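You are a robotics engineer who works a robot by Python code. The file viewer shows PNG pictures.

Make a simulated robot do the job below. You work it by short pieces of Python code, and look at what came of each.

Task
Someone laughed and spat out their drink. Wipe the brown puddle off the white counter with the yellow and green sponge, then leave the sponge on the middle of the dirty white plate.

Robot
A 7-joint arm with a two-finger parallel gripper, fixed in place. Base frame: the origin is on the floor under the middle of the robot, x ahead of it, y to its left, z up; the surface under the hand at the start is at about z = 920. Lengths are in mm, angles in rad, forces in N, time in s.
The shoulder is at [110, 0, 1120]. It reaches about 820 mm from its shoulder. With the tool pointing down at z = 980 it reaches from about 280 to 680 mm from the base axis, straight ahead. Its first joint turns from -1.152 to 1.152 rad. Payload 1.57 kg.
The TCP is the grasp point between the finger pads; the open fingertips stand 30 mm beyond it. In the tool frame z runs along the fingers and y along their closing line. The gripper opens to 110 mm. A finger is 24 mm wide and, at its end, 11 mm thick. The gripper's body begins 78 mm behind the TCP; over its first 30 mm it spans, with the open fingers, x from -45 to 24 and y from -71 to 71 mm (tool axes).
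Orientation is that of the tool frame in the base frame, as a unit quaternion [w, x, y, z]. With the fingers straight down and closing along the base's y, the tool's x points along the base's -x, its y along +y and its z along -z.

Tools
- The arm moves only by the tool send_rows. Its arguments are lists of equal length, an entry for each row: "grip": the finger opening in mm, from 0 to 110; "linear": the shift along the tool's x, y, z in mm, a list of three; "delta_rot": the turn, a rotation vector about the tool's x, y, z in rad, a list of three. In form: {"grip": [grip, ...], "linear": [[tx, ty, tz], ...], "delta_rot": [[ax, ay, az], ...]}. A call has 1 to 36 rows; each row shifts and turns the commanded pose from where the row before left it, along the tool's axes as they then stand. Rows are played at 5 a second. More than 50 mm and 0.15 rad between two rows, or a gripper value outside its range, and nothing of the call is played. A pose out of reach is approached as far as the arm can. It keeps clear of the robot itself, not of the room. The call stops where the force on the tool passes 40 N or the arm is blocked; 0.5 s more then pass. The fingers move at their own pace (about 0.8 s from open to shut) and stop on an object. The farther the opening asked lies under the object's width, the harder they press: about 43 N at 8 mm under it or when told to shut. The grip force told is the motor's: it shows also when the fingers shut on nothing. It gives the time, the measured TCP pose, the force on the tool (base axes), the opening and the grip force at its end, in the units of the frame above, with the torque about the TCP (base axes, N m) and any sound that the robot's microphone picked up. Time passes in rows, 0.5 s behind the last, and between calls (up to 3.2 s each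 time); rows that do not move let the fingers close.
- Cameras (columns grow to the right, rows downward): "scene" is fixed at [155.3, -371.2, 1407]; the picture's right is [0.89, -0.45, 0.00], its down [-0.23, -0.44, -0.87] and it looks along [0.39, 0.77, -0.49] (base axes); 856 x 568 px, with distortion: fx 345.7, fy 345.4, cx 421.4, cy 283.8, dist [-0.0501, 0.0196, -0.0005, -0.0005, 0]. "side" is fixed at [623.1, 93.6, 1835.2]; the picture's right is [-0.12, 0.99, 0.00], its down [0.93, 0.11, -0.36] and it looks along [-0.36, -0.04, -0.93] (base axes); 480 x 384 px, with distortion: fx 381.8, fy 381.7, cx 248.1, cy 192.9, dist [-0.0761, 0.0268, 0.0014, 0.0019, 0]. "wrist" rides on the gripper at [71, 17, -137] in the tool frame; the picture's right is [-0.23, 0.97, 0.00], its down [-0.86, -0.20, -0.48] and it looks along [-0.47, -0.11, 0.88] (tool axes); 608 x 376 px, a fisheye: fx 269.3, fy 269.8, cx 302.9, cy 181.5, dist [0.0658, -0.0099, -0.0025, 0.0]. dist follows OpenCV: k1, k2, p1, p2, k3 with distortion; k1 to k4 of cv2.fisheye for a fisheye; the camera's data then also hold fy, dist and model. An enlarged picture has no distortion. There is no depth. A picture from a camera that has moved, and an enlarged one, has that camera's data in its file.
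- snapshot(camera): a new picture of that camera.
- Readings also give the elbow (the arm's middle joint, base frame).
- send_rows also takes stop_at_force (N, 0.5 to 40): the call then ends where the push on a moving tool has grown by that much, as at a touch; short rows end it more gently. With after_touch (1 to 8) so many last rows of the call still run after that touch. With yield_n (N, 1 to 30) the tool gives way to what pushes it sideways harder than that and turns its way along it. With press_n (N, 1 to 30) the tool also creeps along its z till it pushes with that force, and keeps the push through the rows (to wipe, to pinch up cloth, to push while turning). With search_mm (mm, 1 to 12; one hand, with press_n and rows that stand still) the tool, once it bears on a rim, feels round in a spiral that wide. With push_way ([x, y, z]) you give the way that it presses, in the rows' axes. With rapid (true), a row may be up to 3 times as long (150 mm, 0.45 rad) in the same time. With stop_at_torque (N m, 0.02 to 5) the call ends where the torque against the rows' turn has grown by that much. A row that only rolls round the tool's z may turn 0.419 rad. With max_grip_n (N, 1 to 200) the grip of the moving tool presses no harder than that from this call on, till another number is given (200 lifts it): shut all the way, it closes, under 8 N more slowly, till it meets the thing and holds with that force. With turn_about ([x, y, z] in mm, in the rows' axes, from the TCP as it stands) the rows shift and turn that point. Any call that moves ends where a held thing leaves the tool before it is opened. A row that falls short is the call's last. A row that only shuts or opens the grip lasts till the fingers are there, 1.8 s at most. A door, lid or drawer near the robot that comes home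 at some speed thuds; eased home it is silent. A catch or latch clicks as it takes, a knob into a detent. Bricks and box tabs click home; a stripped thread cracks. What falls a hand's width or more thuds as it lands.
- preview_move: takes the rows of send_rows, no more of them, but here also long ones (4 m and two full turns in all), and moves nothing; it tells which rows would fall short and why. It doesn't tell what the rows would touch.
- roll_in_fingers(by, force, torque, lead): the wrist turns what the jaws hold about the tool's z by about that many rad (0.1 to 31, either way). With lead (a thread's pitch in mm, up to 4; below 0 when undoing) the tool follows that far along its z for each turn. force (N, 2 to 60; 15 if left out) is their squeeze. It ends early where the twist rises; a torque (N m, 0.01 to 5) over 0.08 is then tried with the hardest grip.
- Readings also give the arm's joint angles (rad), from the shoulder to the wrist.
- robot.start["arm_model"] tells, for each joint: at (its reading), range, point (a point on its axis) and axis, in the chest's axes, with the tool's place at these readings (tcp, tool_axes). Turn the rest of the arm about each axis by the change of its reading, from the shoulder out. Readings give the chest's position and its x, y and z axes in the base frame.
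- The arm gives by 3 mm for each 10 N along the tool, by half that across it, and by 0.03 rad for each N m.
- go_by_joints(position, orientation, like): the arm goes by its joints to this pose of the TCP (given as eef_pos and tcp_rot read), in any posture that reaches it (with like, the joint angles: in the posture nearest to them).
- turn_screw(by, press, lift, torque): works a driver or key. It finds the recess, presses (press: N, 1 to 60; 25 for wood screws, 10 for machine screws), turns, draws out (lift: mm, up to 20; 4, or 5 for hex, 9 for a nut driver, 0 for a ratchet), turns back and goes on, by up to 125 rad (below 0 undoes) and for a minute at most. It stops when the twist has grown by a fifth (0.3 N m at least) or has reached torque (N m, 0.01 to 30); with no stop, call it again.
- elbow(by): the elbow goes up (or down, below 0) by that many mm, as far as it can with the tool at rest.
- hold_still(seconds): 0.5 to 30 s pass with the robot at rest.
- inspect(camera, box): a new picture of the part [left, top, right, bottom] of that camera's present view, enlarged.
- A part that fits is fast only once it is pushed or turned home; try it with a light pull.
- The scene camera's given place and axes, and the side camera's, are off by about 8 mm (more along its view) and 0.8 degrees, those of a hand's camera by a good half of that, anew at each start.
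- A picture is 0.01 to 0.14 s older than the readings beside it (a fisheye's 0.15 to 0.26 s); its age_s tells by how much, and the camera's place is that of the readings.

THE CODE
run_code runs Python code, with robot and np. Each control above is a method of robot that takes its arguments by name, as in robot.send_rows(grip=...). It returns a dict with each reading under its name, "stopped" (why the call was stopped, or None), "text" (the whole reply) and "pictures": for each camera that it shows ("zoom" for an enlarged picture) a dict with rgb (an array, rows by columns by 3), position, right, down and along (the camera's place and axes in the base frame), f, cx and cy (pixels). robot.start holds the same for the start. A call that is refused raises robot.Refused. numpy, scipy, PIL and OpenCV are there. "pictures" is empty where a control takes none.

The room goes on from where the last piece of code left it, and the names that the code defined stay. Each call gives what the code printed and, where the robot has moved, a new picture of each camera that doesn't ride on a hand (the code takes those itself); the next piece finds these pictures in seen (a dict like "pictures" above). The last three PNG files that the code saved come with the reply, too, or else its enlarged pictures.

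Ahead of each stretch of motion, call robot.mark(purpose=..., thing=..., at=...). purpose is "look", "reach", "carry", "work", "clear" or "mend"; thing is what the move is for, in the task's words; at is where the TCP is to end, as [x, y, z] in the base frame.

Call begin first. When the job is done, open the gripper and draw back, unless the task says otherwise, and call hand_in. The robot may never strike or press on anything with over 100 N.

Request:
begin()

```text
The code runs in /workdir/runs/start0.
time: 0.0
eef_pos: [323.4, -142.4, 1196.3]
tcp_rot: [0.0, 0.0, 1.0, 0.001]
force: [-0.6, 0.1, 0.6]
ft_torque: [-0.02, -0.01, 0.0]
width: 109.9
grasp_force: 0.0
joint angles: [0.372, -0.058, -0.035, 1.843, -0.002, 1.358, -0.407]
elbow: [115.6, -2.4, 1457.4]
chest position: [109.8, 1.2, 1120.9]
chest axes: [[1.0, 0.0, 0.0], [0.0, 1.0, 0.0], [0.0, 0.0, 1.0]]
at 0 s; pictures: scene, side
```

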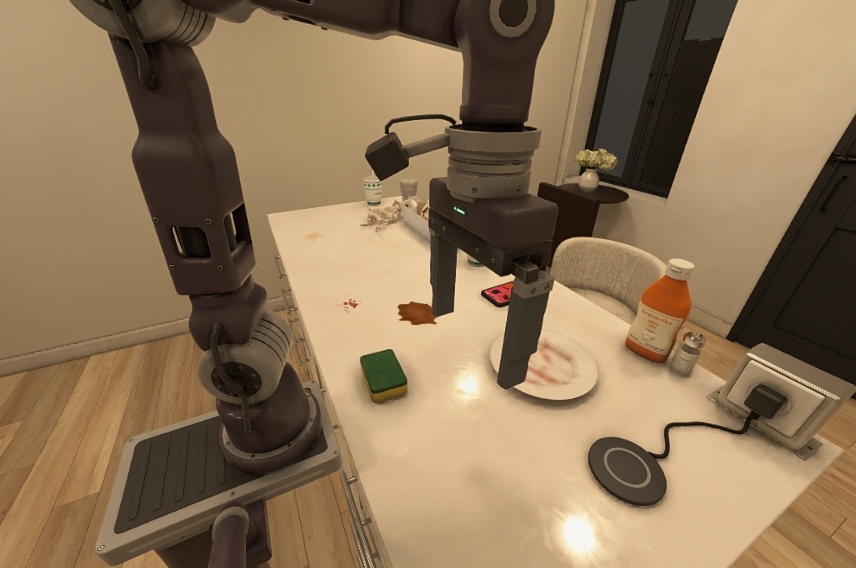

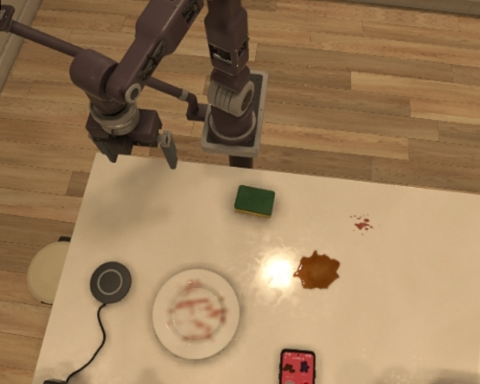

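```python
import numpy as np, cv2
from PIL import Image
print(robot.start.keys())
for k,v in robot.start['pictures'].items():
    print(k, {a:(b if a!='rgb' else b.shape) for a,b in v.items()})
print(robot.start['arm_model'])
z1=robot.inspect(camera='side', box=[215,165,295,235])
z2=robot.inspect(camera='side', box=[270,200,390,300])
z3=robot.inspect(camera='scene', box=[330,280,470,420])
for z in (z1,z2,z3):
    print({a:(b if a!='rgb' else b.shape) for a,b in z['pictures']['zoom'].items()})
```

```text
dict_keys(['stopped', 'text', 'time', 'eef_pos', 'tcp_rot', 'force', 'ft_torque', 'width', 'grasp_force', 'joint angles', 'elbow', 'chest position', 'chest axes', 'pictures', 'arm_model'])
scene {'position': array([ 155.3, -371.2, 1407. ]), 'right': array([ 0.8908, -0.4545,  0.    ]), 'down': array([-0.225 , -0.441 , -0.8689]), 'along': array([ 0.3949,  0.774 , -0.495 ]), 'f': 345.7, 'cx': 421.4, 'cy': 283.8, 'fy': 345.4, 'dist': array([-0.0501,  0.0196, -0.0005, -0.0005,  0.    ]), 'model': 'radial', 'age_s': 0.04, 'rgb': (568, 856, 3)}
wrist {'position': array([ 250.6, -126.1, 1331.2]), 'right': array([0.2262, 0.974 , 0.0011]), 'down': array([ 0.8554, -0.1993,  0.4781]), 'along': array([ 0.4658, -0.1071, -0.8784]), 'f': 269.3, 'cx': 302.9, 'cy': 181.5, 'fy': 269.8, 'dist': array([ 0.0658, -0.0099, -0.0025,  0.    ]), 'model': 'fisheye', 'age_s': 0.216, 'rgb': (376, 608, 3)}
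side {'position': array([ 623.1,   93.6, 1835.2]), 'right': array([-0.1174,  0.9931,  0.    ]), 'down': array([ 0.9261,  0.1095, -0.3611]), 'along': array([-0.3586, -0.0424, -0.9325]), 'f': 381.8, 'cx': 248.1, 'cy': 192.9, 'fy': 381.7, 'dist': array([-0.0761,  0.0268,  0.0014,  0.0019,  0.    ]), 'model': 'radial', 'age_s': 0.079, 'rgb': (384, 480, 3)}
{'at': [0.37245, -0.05829, -0.03543, 1.84272, -0.00227, 1.35734, -0.40719], 'range': [[-1.11701, 1.11701], [-1.46608, 2.05949], [-2.56563, 2.56563], [0.03491, 2.56563], [-2.86234, 2.86234], [-2.00713, 2.00713], [-3.00197, 3.00197]], 'point': [[0.0, 0.0, -114.0], [0.0, 0.0, 0.0], [-5.5, 2.1, 100.7], [6.4, -3.5, 337.4], [81.6, -36.0, 347.2], [211.9, -142.7, 312.1], [211.8, -142.7, 248.1]], 'axis': [[0.0, 0.0, -1.0], [0.3639, 0.9314, 0.0], [-0.0543, 0.0212, 0.9983], [0.3965, 0.918, 0.0021], [0.8973, -0.3871, -0.212], [0.3961, 0.9182, -0.0001], [-0.0002, 0.0, -1.0]], 'slides': [False, False, False, False, False, False, False], 'tcp': [211.8, -142.7, 75.1], 'tool_axes': [[-1.0, 0.0, 0.0002], [0.0, 1.0, 0.0], [-0.0002, 0.0, -1.0]]}
{'position': array([ 623.1,   93.6, 1835.2]), 'right': array([-0.1174,  0.9931,  0.    ]), 'down': array([ 0.9261,  0.1095, -0.3611]), 'along': array([-0.3586, -0.0424, -0.9325]), 'f': 2091.6, 'cx': 202.1, 'cy': 152.9, 'age_s': 0.079, 'rgb': (384, 480, 3)}
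{'position': array([ 623.1,   93.6, 1835.2]), 'right': array([-0.1174,  0.9931,  0.    ]), 'down': array([ 0.9261,  0.1095, -0.3611]), 'along': array([-0.3586, -0.0424, -0.9325]), 'f': 1447.0, 'cx': -73.8, 'cy': -27.1, 'age_s': 0.079, 'rgb': (384, 480, 3)}
{'position': array([ 155.3, -371.2, 1407. ]), 'right': array([ 0.8908, -0.4545,  0.    ]), 'down': array([-0.225 , -0.441 , -0.8689]), 'along': array([ 0.3949,  0.774 , -0.495 ]), 'f': 1388.0, 'cx': 514.8, 'cy': 15.1, 'age_s': 0.04, 'rgb': (569, 856, 3)}
at 0 s; pictures: 002_zoom.png, 003_zoom.png, 004_zoom.png
```

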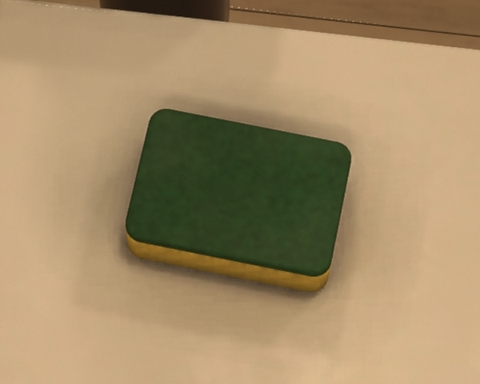

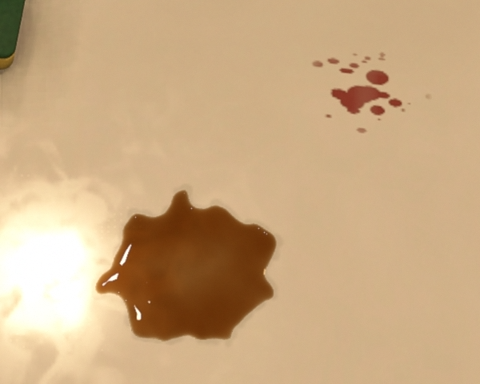

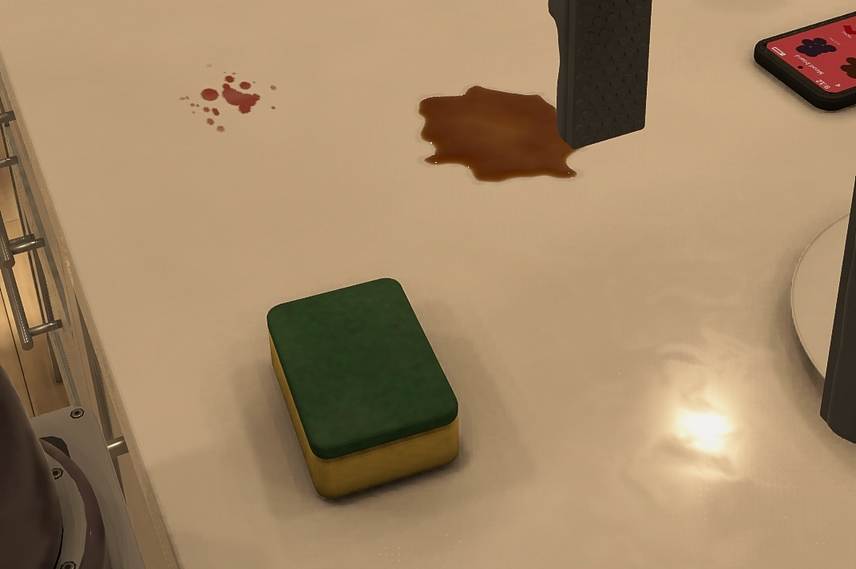

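```python
def ray(p,u,v):
    if 'dist' in p and p.get('dist') is not None:
        K=np.array([[p['f'],0,p['cx']],[0,p.get('fy',p['f']),p['cy']],[0,0,1.]])
        pt=np.array([[[u,v]]],float)
        if p['model']=='fisheye':
            n=cv2.fisheye.undistortPoints(pt,K,np.array(p['dist'],float))[0,0]
        else:
            n=cv2.undistortPoints(pt,K,np.array(p['dist'],float))[0,0]
    else:
        n=((u-p['cx'])/p['f'],(v-p['cy'])/p['f'])
    d=n[0]*p['right']+n[1]*p['down']+p['along']
    return np.array(p['position']),d/np.linalg.norm(d)
def onz(p,u,v,z):
    o,d=ray(p,u,v); return o+d*(z-o[2])/d[2]
def tri(*obs):
    A=np.zeros((3,3));b=np.zeros(3);rs=[]
    for p,u,v in obs:
        o,d=ray(p,u,v);M=np.eye(3)-np.outer(d,d);A+=M;b+=M@o;rs.append((o,M))
    x=np.linalg.solve(A,b)
    return x.round(1),[round(float(np.linalg.norm(M@(x-o))),1) for o,M in rs]
def proj(p,X):
    X=np.atleast_2d(X)-p['position']
    c=np.stack([X@p['right'],X@p['down'],X@p['along']],1)
    K=np.array([[p['f'],0,p['cx']],[0,p.get('fy',p['f']),p['cy']],[0,0,1.]])
    if p.get('dist') is None: return (c/c[:,2:])@K.T[:,:2]
    if p['model']=='fisheye': return cv2.fisheye.projectPoints(c[:,None,:].astype(float),np.zeros(3),np.zeros(3),K,np.array(p['dist'],float))[0][:,0]
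    return cv2.projectPoints(c.astype(float),np.zeros(3),np.zeros(3),K,np.array(p['dist'],float))[0][:,0]
Z1,Z2,Z3=[z['pictures']['zoom'] for z in (z1,z2,z3)]
# sponge top corners
cs=[((155,106),(313,452)),((354,145),(264,307)),((329,278),(396,276)),((123,238),(461,410))]
for a,b in cs: print(tri((Z1,*a),(Z3,*b)))
print('stain',tri((Z2,358,97),(Z3,240,99)),tri((Z2,377,77),(Z3,209,94)))
print('puddle', tri((Z2,182,191),(Z3,427,160)), tri((Z2,98,288),(Z3,576,177)))
for uv in [(182,191),(98,288),(275,240),(273,292),(229,338),(137,335),(133,215),(190,270)]: print(uv,onz(Z2,*uv,920).round(1))
S=robot.start['pictures']
print('plate',onz(S['side'],196,313,930),onz(S['side'],152,313,935),onz(S['side'],240,313,935))
Image.fromarray(S['wrist']['rgb']).resize((1216,752),Image.LANCZOS).save('w0.png')
z4=robot.inspect(camera='side', box=[130,255,265,370])
Image.fromarray(z4['pictures']['zoom']['rgb']).save('z4.png')
z5=robot.inspect(camera='scene', box=[470,310,620,420])
Image.fromarray(z5['pictures']['zoom']['rgb']).save('z5.png')
```

```text
(array([267.8,  30.9, 965.5]), [1.0, 1.0])
(array([276.9, 121.5, 968.6]), [1.3, 1.3])
(array([340.3, 116.1, 967.2]), [0.5, 0.5])
(array([332. ,  24.6, 965.5]), [0.6, 0.6])
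stain (array([330.4, 338.6, 941.9]), [1.5, 1.5]) (array([315.2, 350.7, 942.7]), [2.1, 2.1])
puddle (array([405.7, 229.3, 941.9]), [0.4, 0.4]) (array([473.4, 180.3, 940.2]), [1.9, 1.9])
(182, 191) [400.8 232.4 920. ]
(98, 288) [468.4 183.5 920. ]
(275, 240) [425.3 292.5 920. ]
(273, 292) [458.1 292.3 920. ]
(229, 338) [489.4 266.2 920. ]
(137, 335) [494.3 209.6 920. ]
(133, 215) [419.9 202.2 920. ]
(190, 270) [450.5 240.1 920. ]
plate [580.97260133 -31.38061344 930.        ] [ 593.92874845 -130.6067345   935.        ] [569.02979487  68.54715563 935.        ]
at 0 s; pictures: w0.png, z4.png, z5.png
```

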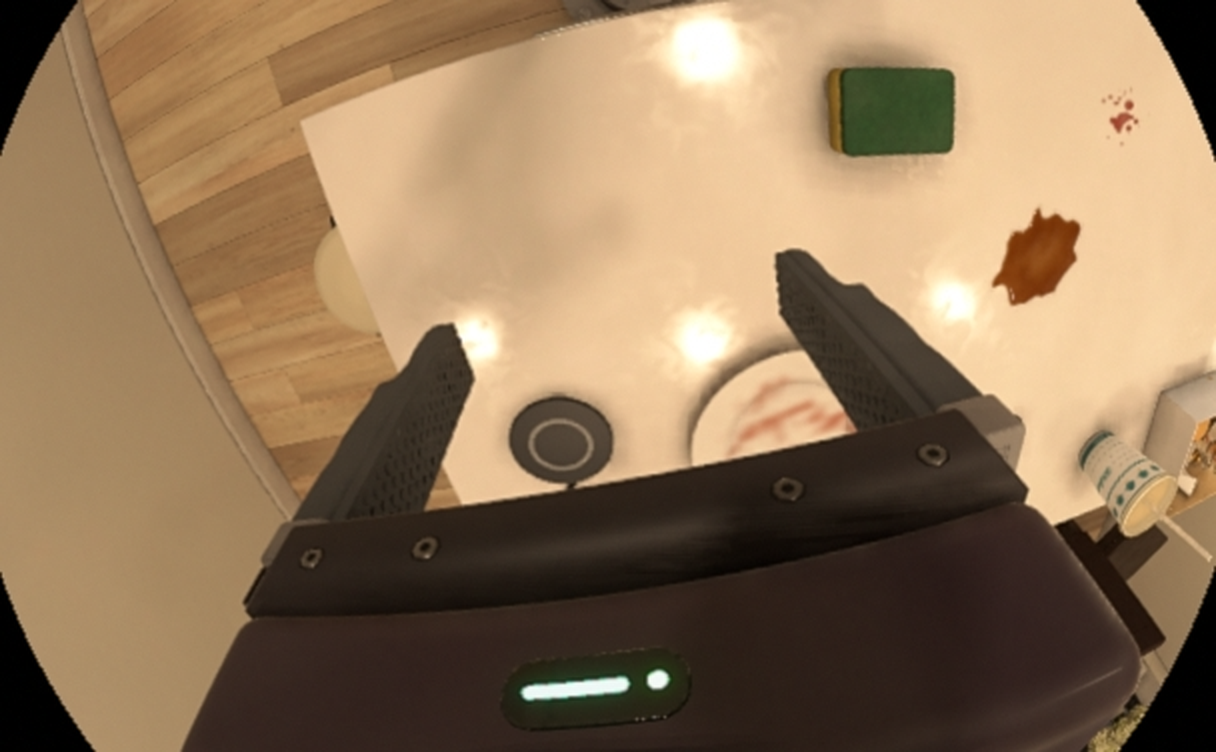

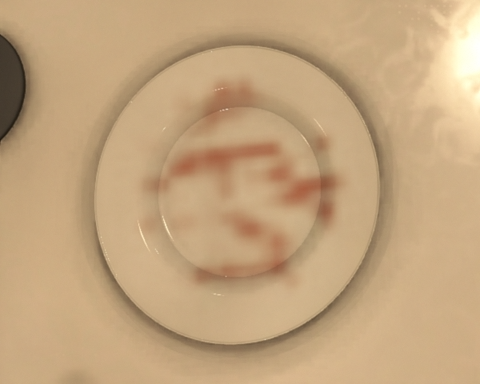

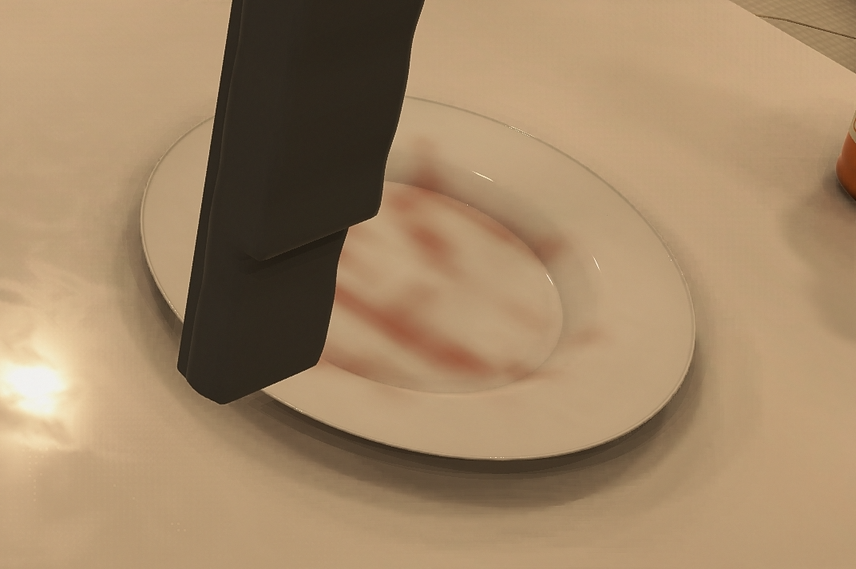

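```python
z6=robot.inspect(camera='wrist', box=[390,10,590,170]); Z6=z6['pictures']['zoom']
z7=robot.inspect(camera='side', box=[80,110,200,200]); Z7=z7['pictures']['zoom']
z8=robot.inspect(camera='scene', box=[410,270,570,400]); Z8=z8['pictures']['zoom']
print({a:(b if a!='rgb' else b.shape) for a,b in Z6.items()})
for n,Z in (('z6',Z6),('z7',Z7),('z8',Z8)):
    im=Image.fromarray(Z['rgb']); 
    if n!='z8': im=im.resize((im.width*2,im.height*2),Image.LANCZOS)
    im.save(n+'.png')
```

```text
{'position': array([ 250.6, -126.1, 1331.2]), 'right': array([0.2262, 0.974 , 0.0011]), 'down': array([ 0.8554, -0.1993,  0.4781]), 'along': array([ 0.4658, -0.1071, -0.8784]), 'f': 289.4, 'cx': -12.9, 'cy': 620.6, 'age_s': 0.216, 'rgb': (608, 608, 3)}
at 0 s; pictures: z6.png, z7.png, z8.png
```

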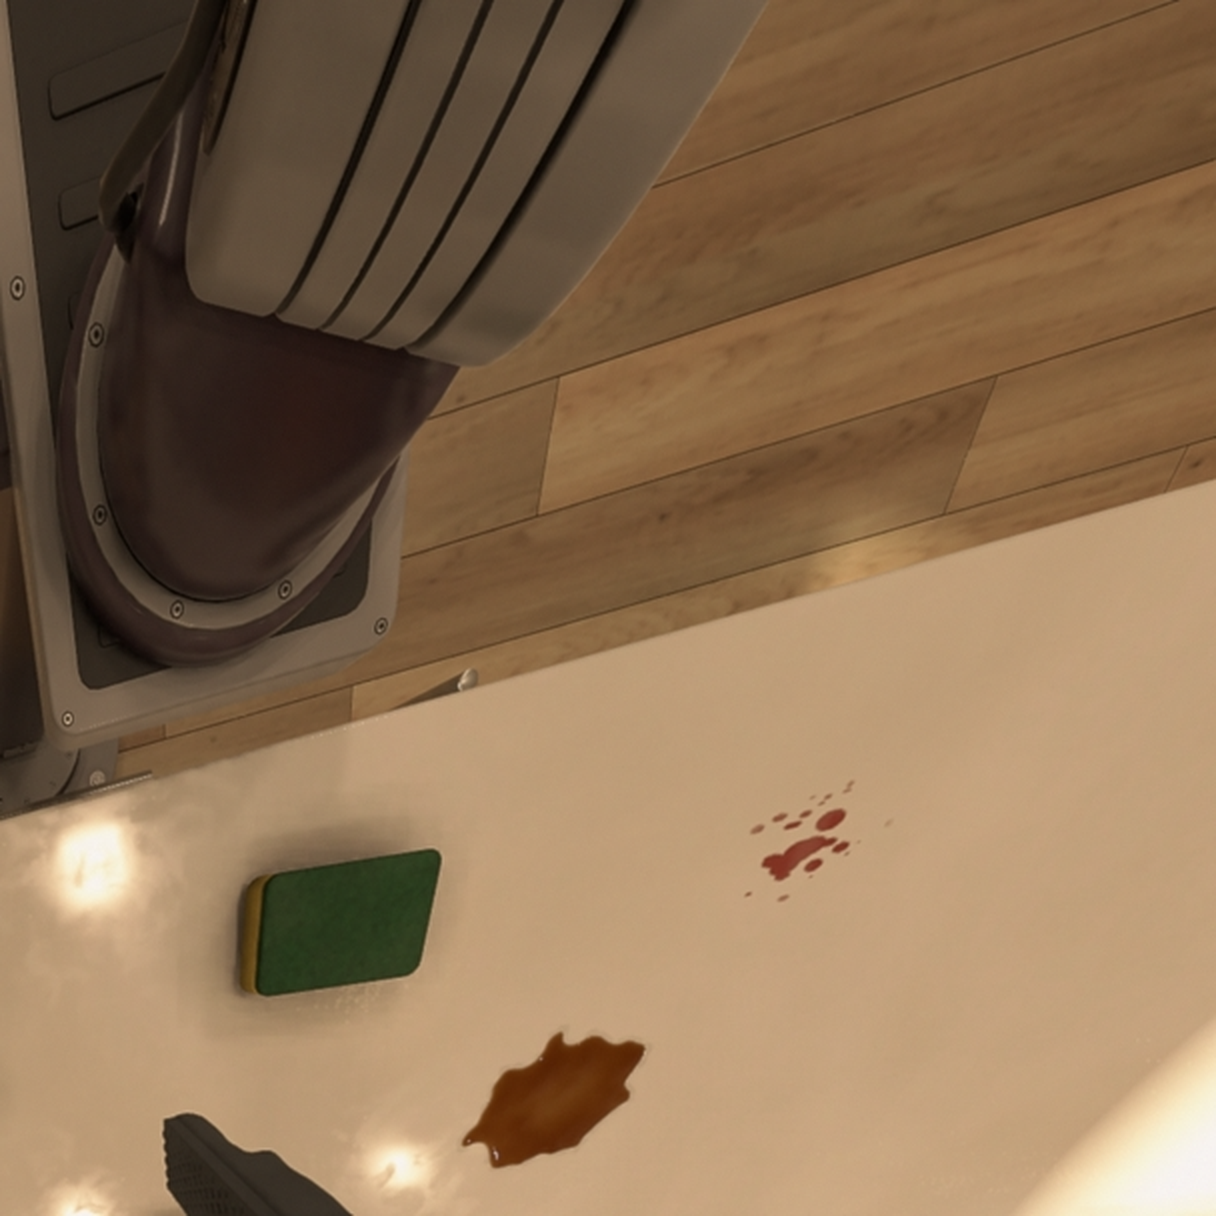

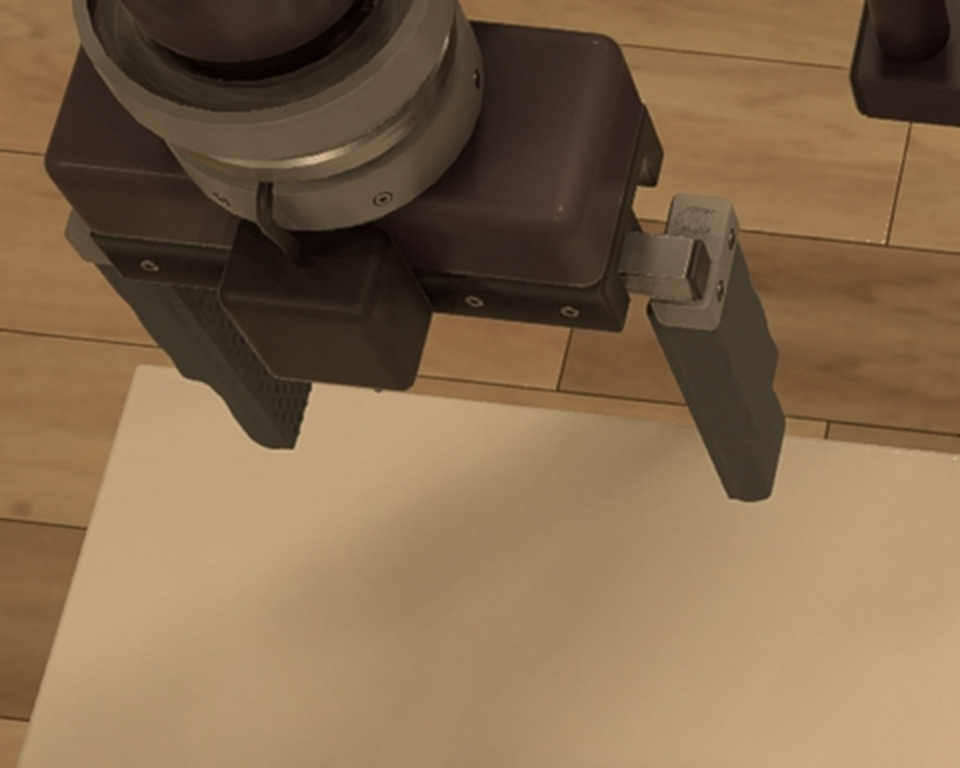

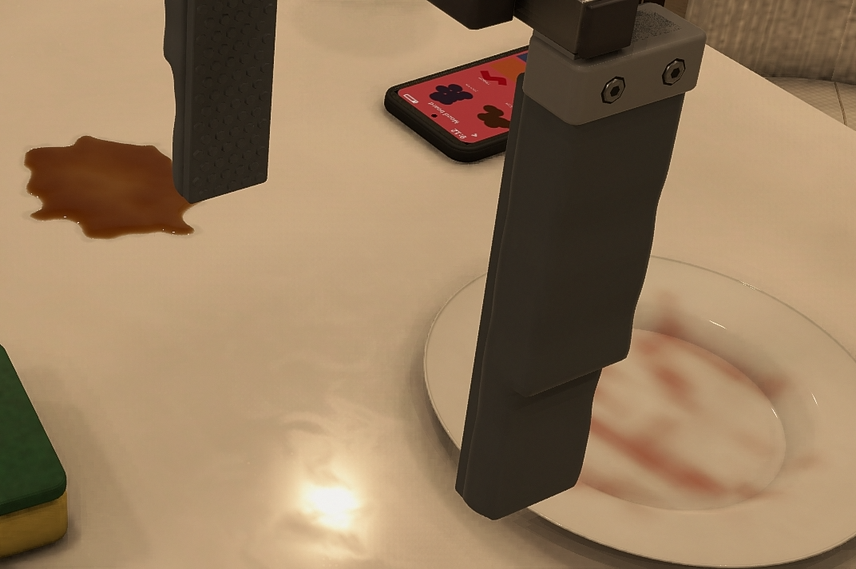

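```python
from scipy.optimize import least_squares
from scipy.spatial.transform import Rotation as Ro
Z4=z4['pictures']['zoom'];Z5=z5['pictures']['zoom']
W0=S['wrist']
cam_of={id(Z1):'side',id(Z2):'side',id(Z3):'scene',id(Z4):'side',id(Z5):'scene',id(Z6):'wrist',id(Z7):'side',id(Z8):'scene',id(W0):'wrist',id(S['side']):'side',id(S['scene']):'scene'}
known=[((311.4,-87.4,1166.3),[(Z8,190,203),(Z6,82.5,560),(W0,388.5,126.5)]),
       ((335.4,-87.4,1166.3),[(Z8,267,181),(Z7,364,248.5)]),
       ((311.4,-197.4,1166.3),[(Z8,456,489),(W0,227,162)]),
       ((335.4,-197.4,1166.3),[(Z7,147,224)])]
plane=[[(Z2,377,77),(Z3,209,94),(Z6,415.5,410)],
       [(Z2,361,130),(Z3,273,107),(Z6,391.5,449)][::2],
       [(Z2,318,63),(Z3,221,128),(Z6,378.5,414.5)],
       [(Z2,182,191),(Z3,426,160),(Z6,280,516.5)],
       [(Z2,98,288),(Z3,576,177),(Z6,232,571.5)],
       [(Z2,275,240),(Z3,420,101),(Z6,322,523)],
       [(Z7,67.5,183),(W0,151,61)],
       ]
free=[[(Z1,155,106),(Z3,313,452),(Z6,131.5,437.5)],[(Z1,354,145),(Z3,264,307),(Z6,221.5,423.5)],[(Z1,329,278),(Z3,396,276),(Z6,208.5,487.5)],[(Z1,123,238),(Z3,461,410),(Z6,127,498.5)],
      [(S['side'],110,281),(S['scene'],627,466),(W0,280,222)]]
names=['scene','side','wrist']
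def corr(p,c):
    q=dict(p);R=Ro.from_rotvec(c[3:]).as_matrix()
    q['position']=p['position']+c[:3]
    for k in('right','down','along'): q[k]=R@p[k]
    return q
def resid(x):
    C={n:x[6*i:6*i+6] for i,n in enumerate(names)};zc=x[18];r=[]
    for n in names:
        s=0.6 if n=='wrist' else 1
        r+=list(C[n][:3]/(6*s))+list(C[n][3:]/(np.radians(.6)*s))
    def add(X,obs,sig):
        for p,u,v in obs:
            o,d=ray(corr(p,C[cam_of[id(p)]]),u,v);w=np.array(X)-o
            r.extend((w-d*(w@d))/sig)
    for X,obs in known: add(X,obs,1.2)
    k=19
    for obs in plane: add([x[k],x[k+1],zc],obs,1.2);k+=2
    for obs in free: add(x[k:k+3],obs,1.5);k+=3
    return np.array(r)
x0=[0]*18+[925]
for obs in plane: x0+=list(onz(*obs[0],925)[:2])
for obs in free: x0+=list(tri(*obs)[0])
sol=least_squares(resid,np.array(x0,float),x_scale='jac')
x=sol.x;print(sol.cost,'zc',x[18], np.sqrt(np.linalg.inv(sol.jac.T@sol.jac)[18,18]))
CC={n:x[6*i:6*i+6] for i,n in enumerate(names)}
for n in names: print(n,CC[n][:3].round(1),np.degrees(CC[n][3:]).round(2))
print(x[19:19+2*len(plane)].reshape(-1,2).round(1));print(x[19+2*len(plane):].reshape(-1,3).round(1))
print(np.abs(sol.fun[18:]).max())
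```

```text
15.088620600022457 zc 920.8635840419053 3.4269547987189064
scene [ -1.1   9.4 -15.5] [-0.32  0.1   0.17]
side [2.6 1.8 2. ] [ 0.25  0.05 -0.01]
wrist [-0.3 -3.3  0.4] [-0.22 -0.14 -0.02]
[[ 310.6  362.8]
 [ 348.1  352.5]
 [ 305.9  323.5]
 [ 402.2  239.2]
 [ 470.7  189. ]
 [ 425.1  298.5]
 [ 204.2 -366.5]]
[[ 263.4   34.   950.8]
 [ 272.3  127.   952. ]
 [ 336.3  122.1  950.3]
 [ 327.6   28.5  950. ]
 [ 537.7 -240.6  933.2]]
1.2546739175702062
at 0 s; pictures: none, as the robot has not moved
```

```python
def Rq(q): return Ro.from_quat([q[1],q[2],q[3],q[0]])
def Rdown(yaw):  # yaw about base z from the start orientation
    return Ro.from_euler('z',yaw)*Ro.from_matrix(np.diag([-1.,1,-1]))
def rows_from(p0,R0,poses,grips):
    L=[];D=[];p=np.array(p0,float);R=R0
    for q,Q in poses:
        q=np.array(q,float)
        L.append(R.inv().apply(q-p).round(3).tolist());D.append((R.inv()*Q).as_rotvec().round(5).tolist());p=q;R=Q
    if np.isscalar(grips): grips=[grips]*len(L)
    return dict(grip=[float(g) for g in grips],linear=L,delta_rot=D)
def ease(n,a=0.25):
    t=(np.arange(n)+.5)/n; v=np.minimum(1,np.minimum(t,1-t)/a); v=np.sin(v*np.pi/2); return np.cumsum(v)/v.sum()
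def bez(P,n,s=None):
    P=np.array(P,float);t=np.linspace(0,1,400)[:,None]
    from math import comb
    k=len(P)-1;C=sum(comb(k,i)*(1-t)**(k-i)*t**i*P[i] for i in range(k+1))
    d=np.r_[0,np.cumsum(np.linalg.norm(np.diff(C,axis=0),axis=1))];d/=d[-1]
    s=ease(n) if s is None else s
    return np.stack([np.interp(s,d,C[:,j]) for j in range(3)],1),s
def slerp(R0,R1,s): 
    w=(R0.inv()*R1).as_rotvec(); return [R0*Ro.from_rotvec(w*t) for t in s]
def show(r): 
    for k in('stopped','time','eef_pos','tcp_rot','force','ft_torque','width','grasp_force','joint angles'): print(k,r.get(k))
last=robot.start
yaw=np.radians(85)
P,s=bez([last['eef_pos'],[315,0,1160],[300,78,1110],[300,78,1030]],14)
rw=rows_from(last['eef_pos'],Rq(last['tcp_rot']),list(zip(P,slerp(Rq(last['tcp_rot']),Rdown(yaw),s))),list(110-12*s))
print(np.linalg.norm(rw['linear'],axis=1).round(0),np.linalg.norm(rw['delta_rot'],axis=1).round(3))
rw2={k:list(v) for k,v in rw.items()}
rw2['grip']+= [98,98];rw2['linear']+=[[0,0,35],[0,0,35]];rw2['delta_rot']+=[[0,0,0]]*2
print(robot.preview_move(**rw2)['text'])
```

```text
[ 6. 16. 23. 26. 26. 26. 26. 26. 26. 26. 26. 23. 16.  6.] [0.029 0.08  0.116 0.129 0.129 0.129 0.129 0.129 0.129 0.129 0.129 0.116
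 0.08  0.029]
every row is in reach
at 0 s; pictures: scene, side
```

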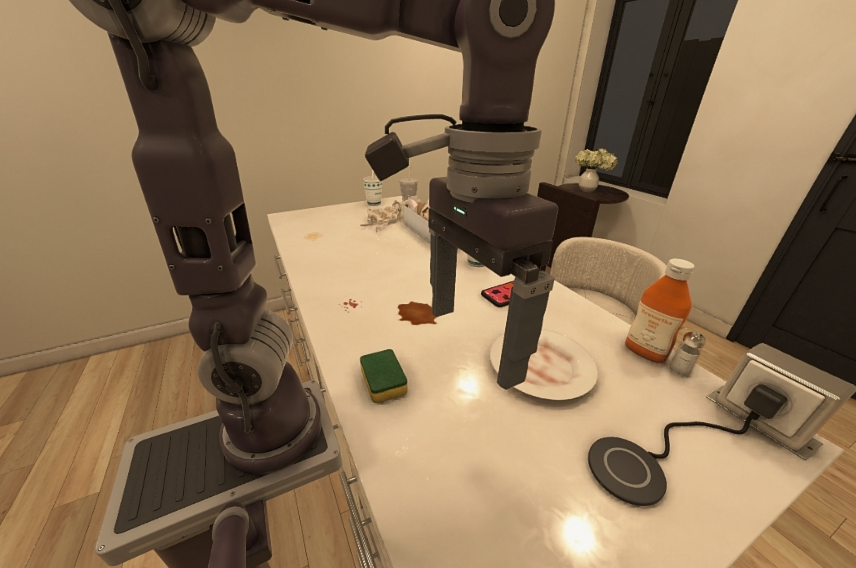

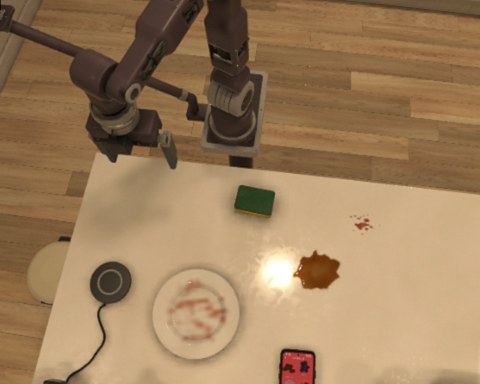

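```python
robot.mark(purpose='reach',thing='yellow and green sponge',at=[300,78,961])
last=robot.send_rows(**rw);show(last)
W1=robot.snapshot(camera='wrist')['pictures']['wrist']
im=Image.fromarray(W1['rgb']).resize((1216,752),Image.LANCZOS);im.save('w1.png')
```

```text
stopped None
time 3.2
eef_pos [300.0, 77.3, 1029.0]
tcp_rot [-0.004, -0.677, 0.736, 0.0]
force [0.2, 0.6, -0.5]
ft_torque [-0.01, 0.02, 0.0]
width 98.3
grasp_force 0.0
joint angles [-0.157, 0.051, 0.473, 2.515, -0.044, 0.588, -0.82]
at 3 s; pictures: scene, side, w1.png
```

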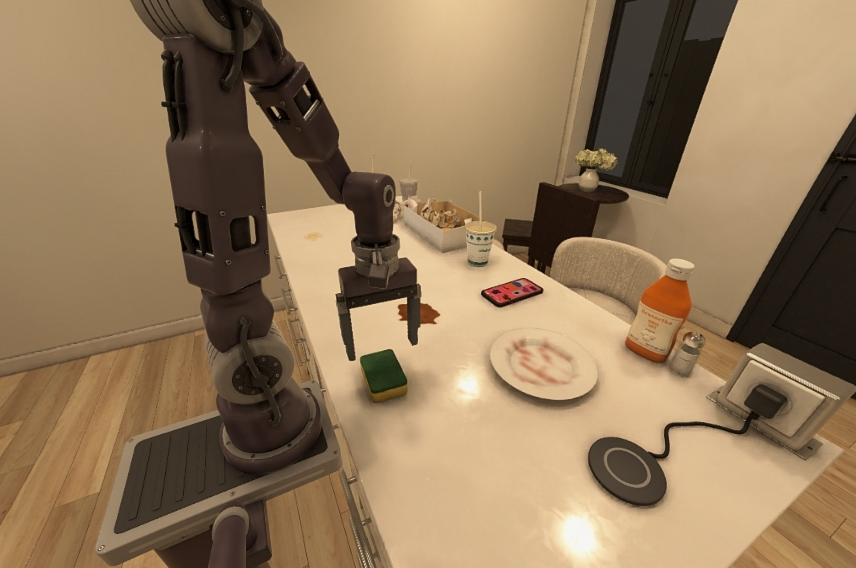

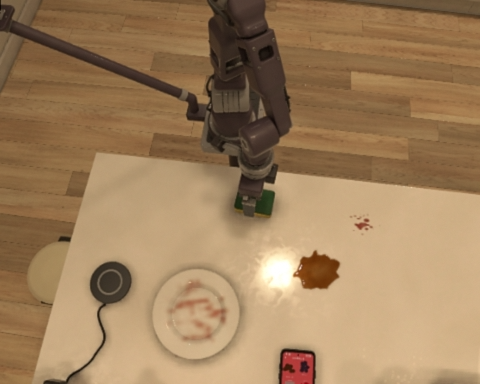

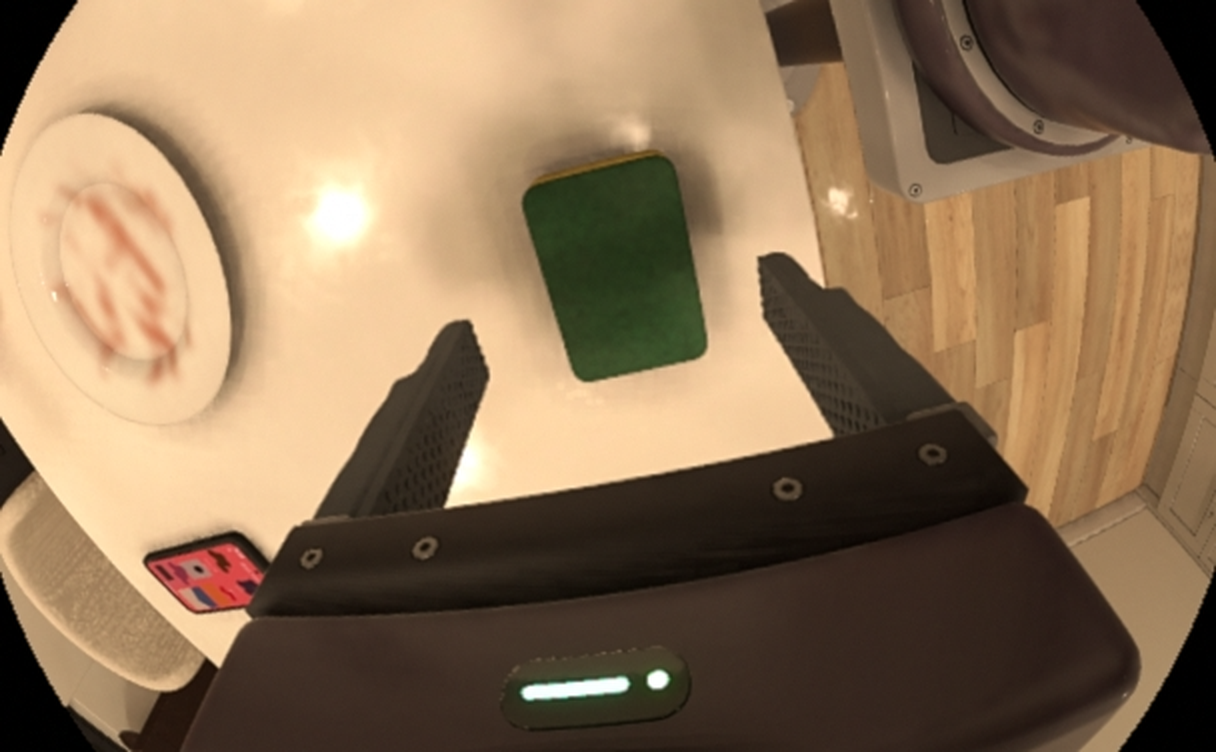

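```python
R00=Rq(robot.start['tcp_rot'])
cw_t=np.r_[R00.inv().apply(CC['wrist'][:3]),R00.inv().apply(CC['wrist'][3:])]
def wcorr(p,r):
    R=Rq(r['tcp_rot']);return corr(p,np.r_[R.apply(cw_t[:3]),R.apply(cw_t[3:])])
def green(p):
    a=p['rgb'].astype(int);m=((a[...,1]>a[...,0]+6)&(a[...,1]>a[...,2]+6)&(a[...,1]<150)).astype(np.uint8)
    m=cv2.morphologyEx(m,cv2.MORPH_CLOSE,np.ones((3,3)))
    c=max(cv2.findContours(m,cv2.RETR_EXTERNAL,cv2.CHAIN_APPROX_NONE)[0],key=cv2.contourArea)[:,0]
    return c
c=green(W1)
for nm,p in(('raw',W1),('corr',wcorr(W1,last))):
  for z in (948,951,954):
    pts=np.array([onz(p,u,v,z)[:2] for u,v in c],np.float32);print(nm,z,cv2.minAreaRect(pts))
p=corr(Z1,CC['side']);pts=np.array([onz(p,u,v,951)[:2] for u,v in green(Z1)],np.float32);print('side',cv2.minAreaRect(pts))
# sponge lower edge from the scene zoom
p3=corr(Z3,CC['scene'])
print(onz(p3,330,499,921),onz(p3,452,464,921),onz(p3,325,459,947),onz(p3,452,423,947))
# plate
def circ(pts):
    A=np.c_[2*pts,np.ones(len(pts))];s=np.linalg.lstsq(A,(pts**2).sum(1),rcond=None)[0];return s[:2].round(1),round(np.sqrt(s[2]+s[:2]@s[:2]),1)
p4=corr(Z4,CC['side']);p5=corr(Z5,CC['scene']);pw=wcorr(W1,last)
for z in (930,935,940,945):
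    print(z,circ(np.array([onz(p4,u,v,z)[:2] for u,v in[(243,45),(95,200),(380,185),(232,344),(140,90),(338,87),(335,298),(135,303)]])),
      circ(np.array([onz(p5,u,v,z)[:2] for u,v in[(141,217),(200,124),(420,97),(520,130),(694,328),(500,459),(300,412),(175,312),(640,425)]])),
      circ(np.array([onz(pw,u/2,v/2,z)[:2] for u,v in[(90,113),(11,210),(231,310),(165,424),(185,190),(70,365)]])))
for z in (924,928): print('well',z,circ(np.array([onz(p4,u,v,z)[:2] for u,v in[(242,107),(159,195),(320,190),(237,277)]])))
```

```text
raw 948 ((293.952880859375, 81.44261169433594), (91.23828887939453, 61.94667434692383), 85.83536529541016)
raw 951 ((293.72064208984375, 80.43330383300781), (89.98099517822266, 61.093021392822266), 85.83536529541016)
raw 954 ((293.4884033203125, 79.42398071289062), (88.72367858886719, 60.239356994628906), 85.83536529541016)
corr 948 ((298.15887451171875, 81.59971618652344), (91.55902862548828, 62.11748123168945), 85.85025024414062)
corr 951 ((297.9139404296875, 80.58277893066406), (90.29956817626953, 61.26300048828125), 85.85025024414062)
corr 954 ((297.6689758300781, 79.56585693359375), (89.04010772705078, 60.4085578918457), 85.85025024414062)
side ((300.3454284667969, 77.37895202636719), (92.98429870605469, 64.57872009277344), 84.92459106445312)
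[268.27835528  35.29035012 921.        ] [322.20314706  29.28681594 921.        ] [267.30952099  33.68634919 947.        ] [322.2195681   27.97268702 947.        ]
930 (array([581.6, -26.4]), np.float64(99.6)) (array([593.2, -17.5]), np.float64(101.2)) (array([588.8, -17.7]), np.float64(99.2))
935 (array([581.8, -25.8]), np.float64(99.1)) (array([588.5, -21.2]), np.float64(100.1)) (array([582.3, -17.2]), np.float64(97.1))
940 (array([582.1, -25.1]), np.float64(98.5)) (array([583.7, -24.9]), np.float64(99.0)) (array([575.8, -16.6]), np.float64(95.0))
945 (array([582.3, -24.4]), np.float64(98.0)) (array([579. , -28.7]), np.float64(97.9)) (array([569.2, -16.1]), np.float64(92.9))
well 924 (array([582. , -25.5]), np.float64(57.0))
well 928 (array([582.2, -24.9]), np.float64(56.7))
at 3 s; pictures: none, as the robot has not moved
```

```python
yaw=np.radians(85.4)
P,s=bez([last['eef_pos'],[299,79,962]],5)
poses=list(zip(P,slerp(Rq(last['tcp_rot']),Rdown(yaw),s)))
poses+=[poses[-1]]*1
rw=rows_from(last['eef_pos'],Rq(last['tcp_rot']),poses,[96,94,92,90,88,0])
robot.mark(purpose='reach',thing='yellow and green sponge',at=[299,79,962])
last=robot.send_rows(**rw,max_grip_n=22);show(last);print(last['text'])
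W2=robot.snapshot(camera='wrist')['pictures']['wrist']
Image.fromarray(W2['rgb']).resize((1216,752),Image.LANCZOS).save('w2.png')
zz=robot.inspect(camera='scene', box=[330,320,450,420]);Image.fromarray(zz['pictures']['zoom']['rgb']).save('s2.png')
```

```text
stopped None
time 8.3
eef_pos [297.3, 78.6, 963.2]
tcp_rot [0.004, -0.677, 0.736, -0.002]
force [0.5, 1.1, 4.6]
ft_torque [0.03, -0.01, -0.02]
width 30.2
grasp_force 13.6
joint angles [-0.904, 0.342, -0.37, 2.569, 0.464, 0.271, -1.382]
time: 8.3
eef_pos: [297.3, 78.6, 963.2]
tcp_rot: [0.004, -0.677, 0.736, -0.002]
force: [0.5, 1.1, 4.6]
ft_torque: [0.03, -0.01, -0.02]
width: 30.2
grasp_force: 13.6
joint angles: [-0.904, 0.342, -0.37, 2.569, 0.464, 0.271, -1.382]
elbow: [204.6, 101.7, 1428.0]
joints allow a turn about the tool's z of: [4.712, -1.571]
chest position: [109.8, 1.2, 1120.9]
chest axes: [[1.0, 0.0, 0.0], [0.0, 1.0, 0.0], [0.0, 0.0, 1.0]]
at 8 s; pictures: scene, side, w2.png, s2.png
```

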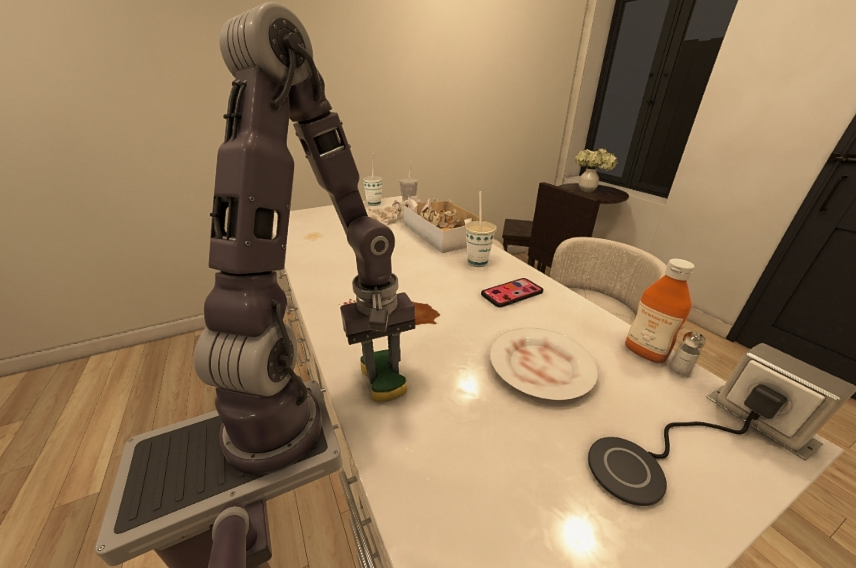

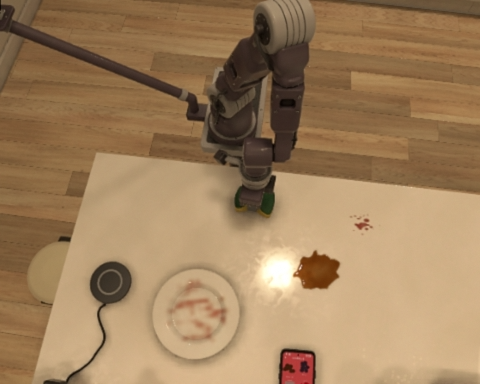

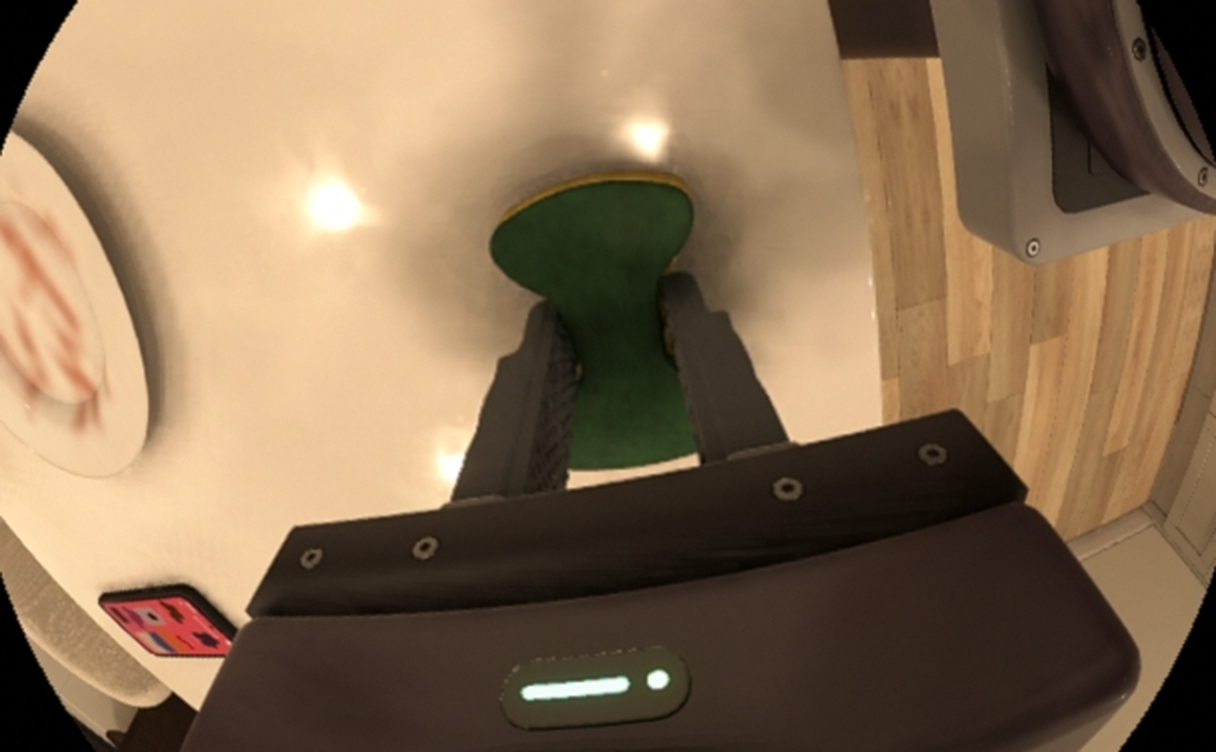

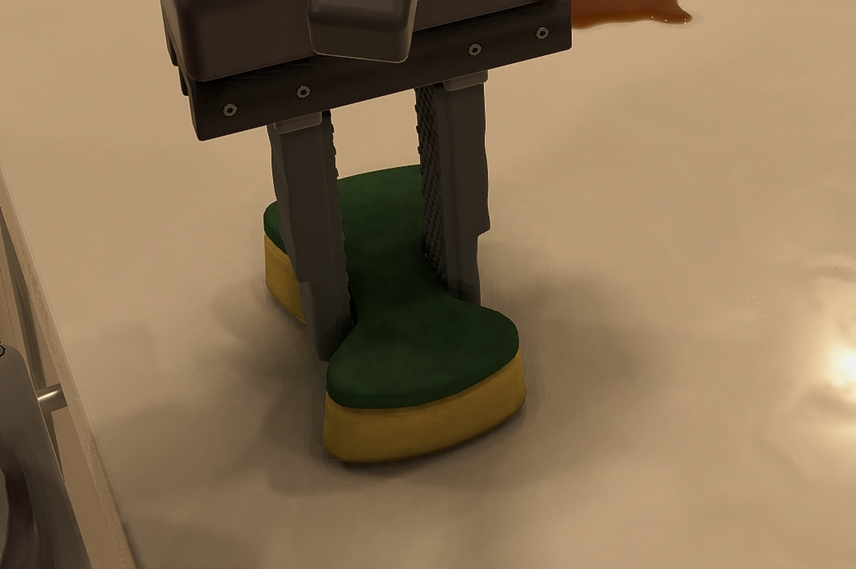

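```python
def brown(p,thr=0.62):
    a=p['rgb'].astype(float);m=((a[...,2]/(a[...,0]+1)<0.42)&(a[...,0]>a[...,1]*1.3)).astype(np.uint8)
    return m
m=cv2.morphologyEx(brown(Z2),cv2.MORPH_CLOSE,np.ones((9,9)))
c=max(cv2.findContours(m,cv2.RETR_EXTERNAL,cv2.CHAIN_APPROX_NONE)[0],key=cv2.contourArea)[:,0]
p2=corr(Z2,CC['side'])
pud=np.array([onz(p2,u,v,921)[:2] for u,v in c],np.float32)
print(pud.min(0),pud.max(0),cv2.contourArea(pud),cv2.minAreaRect(pud))
for a in range(-60,61,15):
    d=np.array([-np.sin(np.radians(a)),np.cos(np.radians(a))]);t=pud@d;print(a,t.min().round(),t.max().round(),np.ptp(t).round())
ps=corr(seen['scene'],CC['scene'])
print('phone',onz(ps,497,306,925),onz(ps,482,292,928),'cup',onz(ps,478,262,921))
def topview(p,x0=330,x1=600,y0=120,y1=390,k=3,z=921):
    xs=np.arange(x0,x1,1/k);ys=np.arange(y0,y1,1/k)
    X,Y=np.meshgrid(xs,ys,indexing='ij')
    uv=proj(p,np.c_[X.ravel(),Y.ravel(),np.full(X.size,z)]).reshape(*X.shape,2).astype(np.float32)
    im=cv2.remap(p['rgb'],uv[...,0],uv[...,1],cv2.INTER_LINEAR)
    for x in range(int(np.ceil(x0/50))*50,x1,50):
        cv2.line(im,(0,int((x-x0)*k)),(12,int((x-x0)*k)),(0,0,255),1);cv2.putText(im,str(x),(14,int((x-x0)*k)+4),0,.45,(0,0,255))
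    for y in range(int(np.ceil(y0/50))*50,y1,50):
        cv2.line(im,(int((y-y0)*k),0),(int((y-y0)*k),12),(0,0,255),1);cv2.putText(im,str(y),(int((y-y0)*k)-12,26),0,.45,(0,0,255))
    return im
Image.fromarray(topview(p2,x0=280,x1=550)).save('t0.png')
```

```text
[402.0379  188.60887] [496.5273 298.8312] 6851.603999007493 ((455.2989807128906, 246.73719787597656), (99.45854187011719, 97.7933349609375), 68.7972183227539)
-60 467.0 560.0 93.0
-45 446.0 539.0 93.0
-30 391.0 489.0 98.0
-15 303.0 407.0 104.0
0 189.0 299.0 110.0
15 61.0 178.0 117.0
30 -72.0 45.0 117.0
45 -200.0 -90.0 110.0
60 -322.0 -218.0 103.0
phone [635.22151668 179.32651986 925.        ] [637.86398306 245.97261192 928.        ] cup [738.01038569 406.17531524 921.        ]
at 8 s; pictures: t0.png
```

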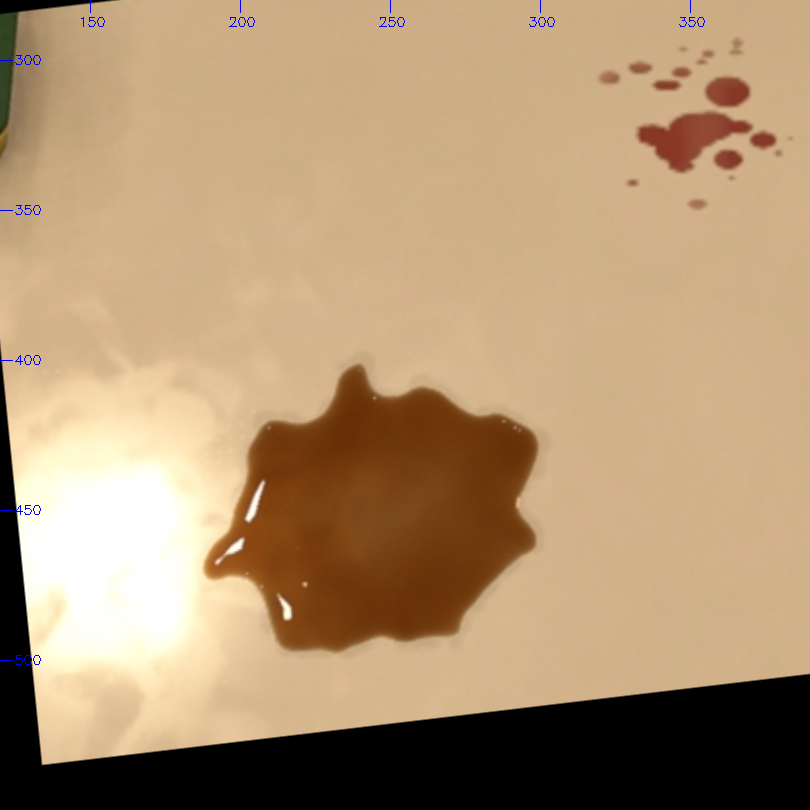

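```python
yaw=np.radians(90)
P,s=bez([last['eef_pos'],[305,80,1005],[358,205,1005],[360,216,966]],9)
rw=rows_from(last['eef_pos'],Rq(last['tcp_rot']),list(zip(P,slerp(Rq(last['tcp_rot']),Rdown(yaw),s))),42)
print(robot.preview_move(**rw)['text'])
robot.mark(purpose='carry',thing='sponge to the brown puddle',at=[360,216,966])
last=robot.send_rows(**rw);show(last)
W3=robot.snapshot(camera='wrist')['pictures']['wrist']
Image.fromarray(W3['rgb']).resize((1216,752),Image.LANCZOS).save('w3.png')
zz=robot.inspect(camera='scene', box=[340,270,460,360]);Image.fromarray(zz['pictures']['zoom']['rgb']).save('s3.png')
```

```text
every row is in reach
stopped None
time 10.4
eef_pos [360.1, 214.3, 965.6]
tcp_rot [-0.002, -0.706, 0.709, 0.002]
force [-0.4, -0.6, 1.7]
ft_torque [-0.06, 0.01, 0.01]
width 44.0
grasp_force 7.0
joint angles [-0.939, 0.517, -0.127, 2.105, 0.136, 0.531, -0.855]
at 10 s; pictures: scene, side, w3.png, s3.png
```

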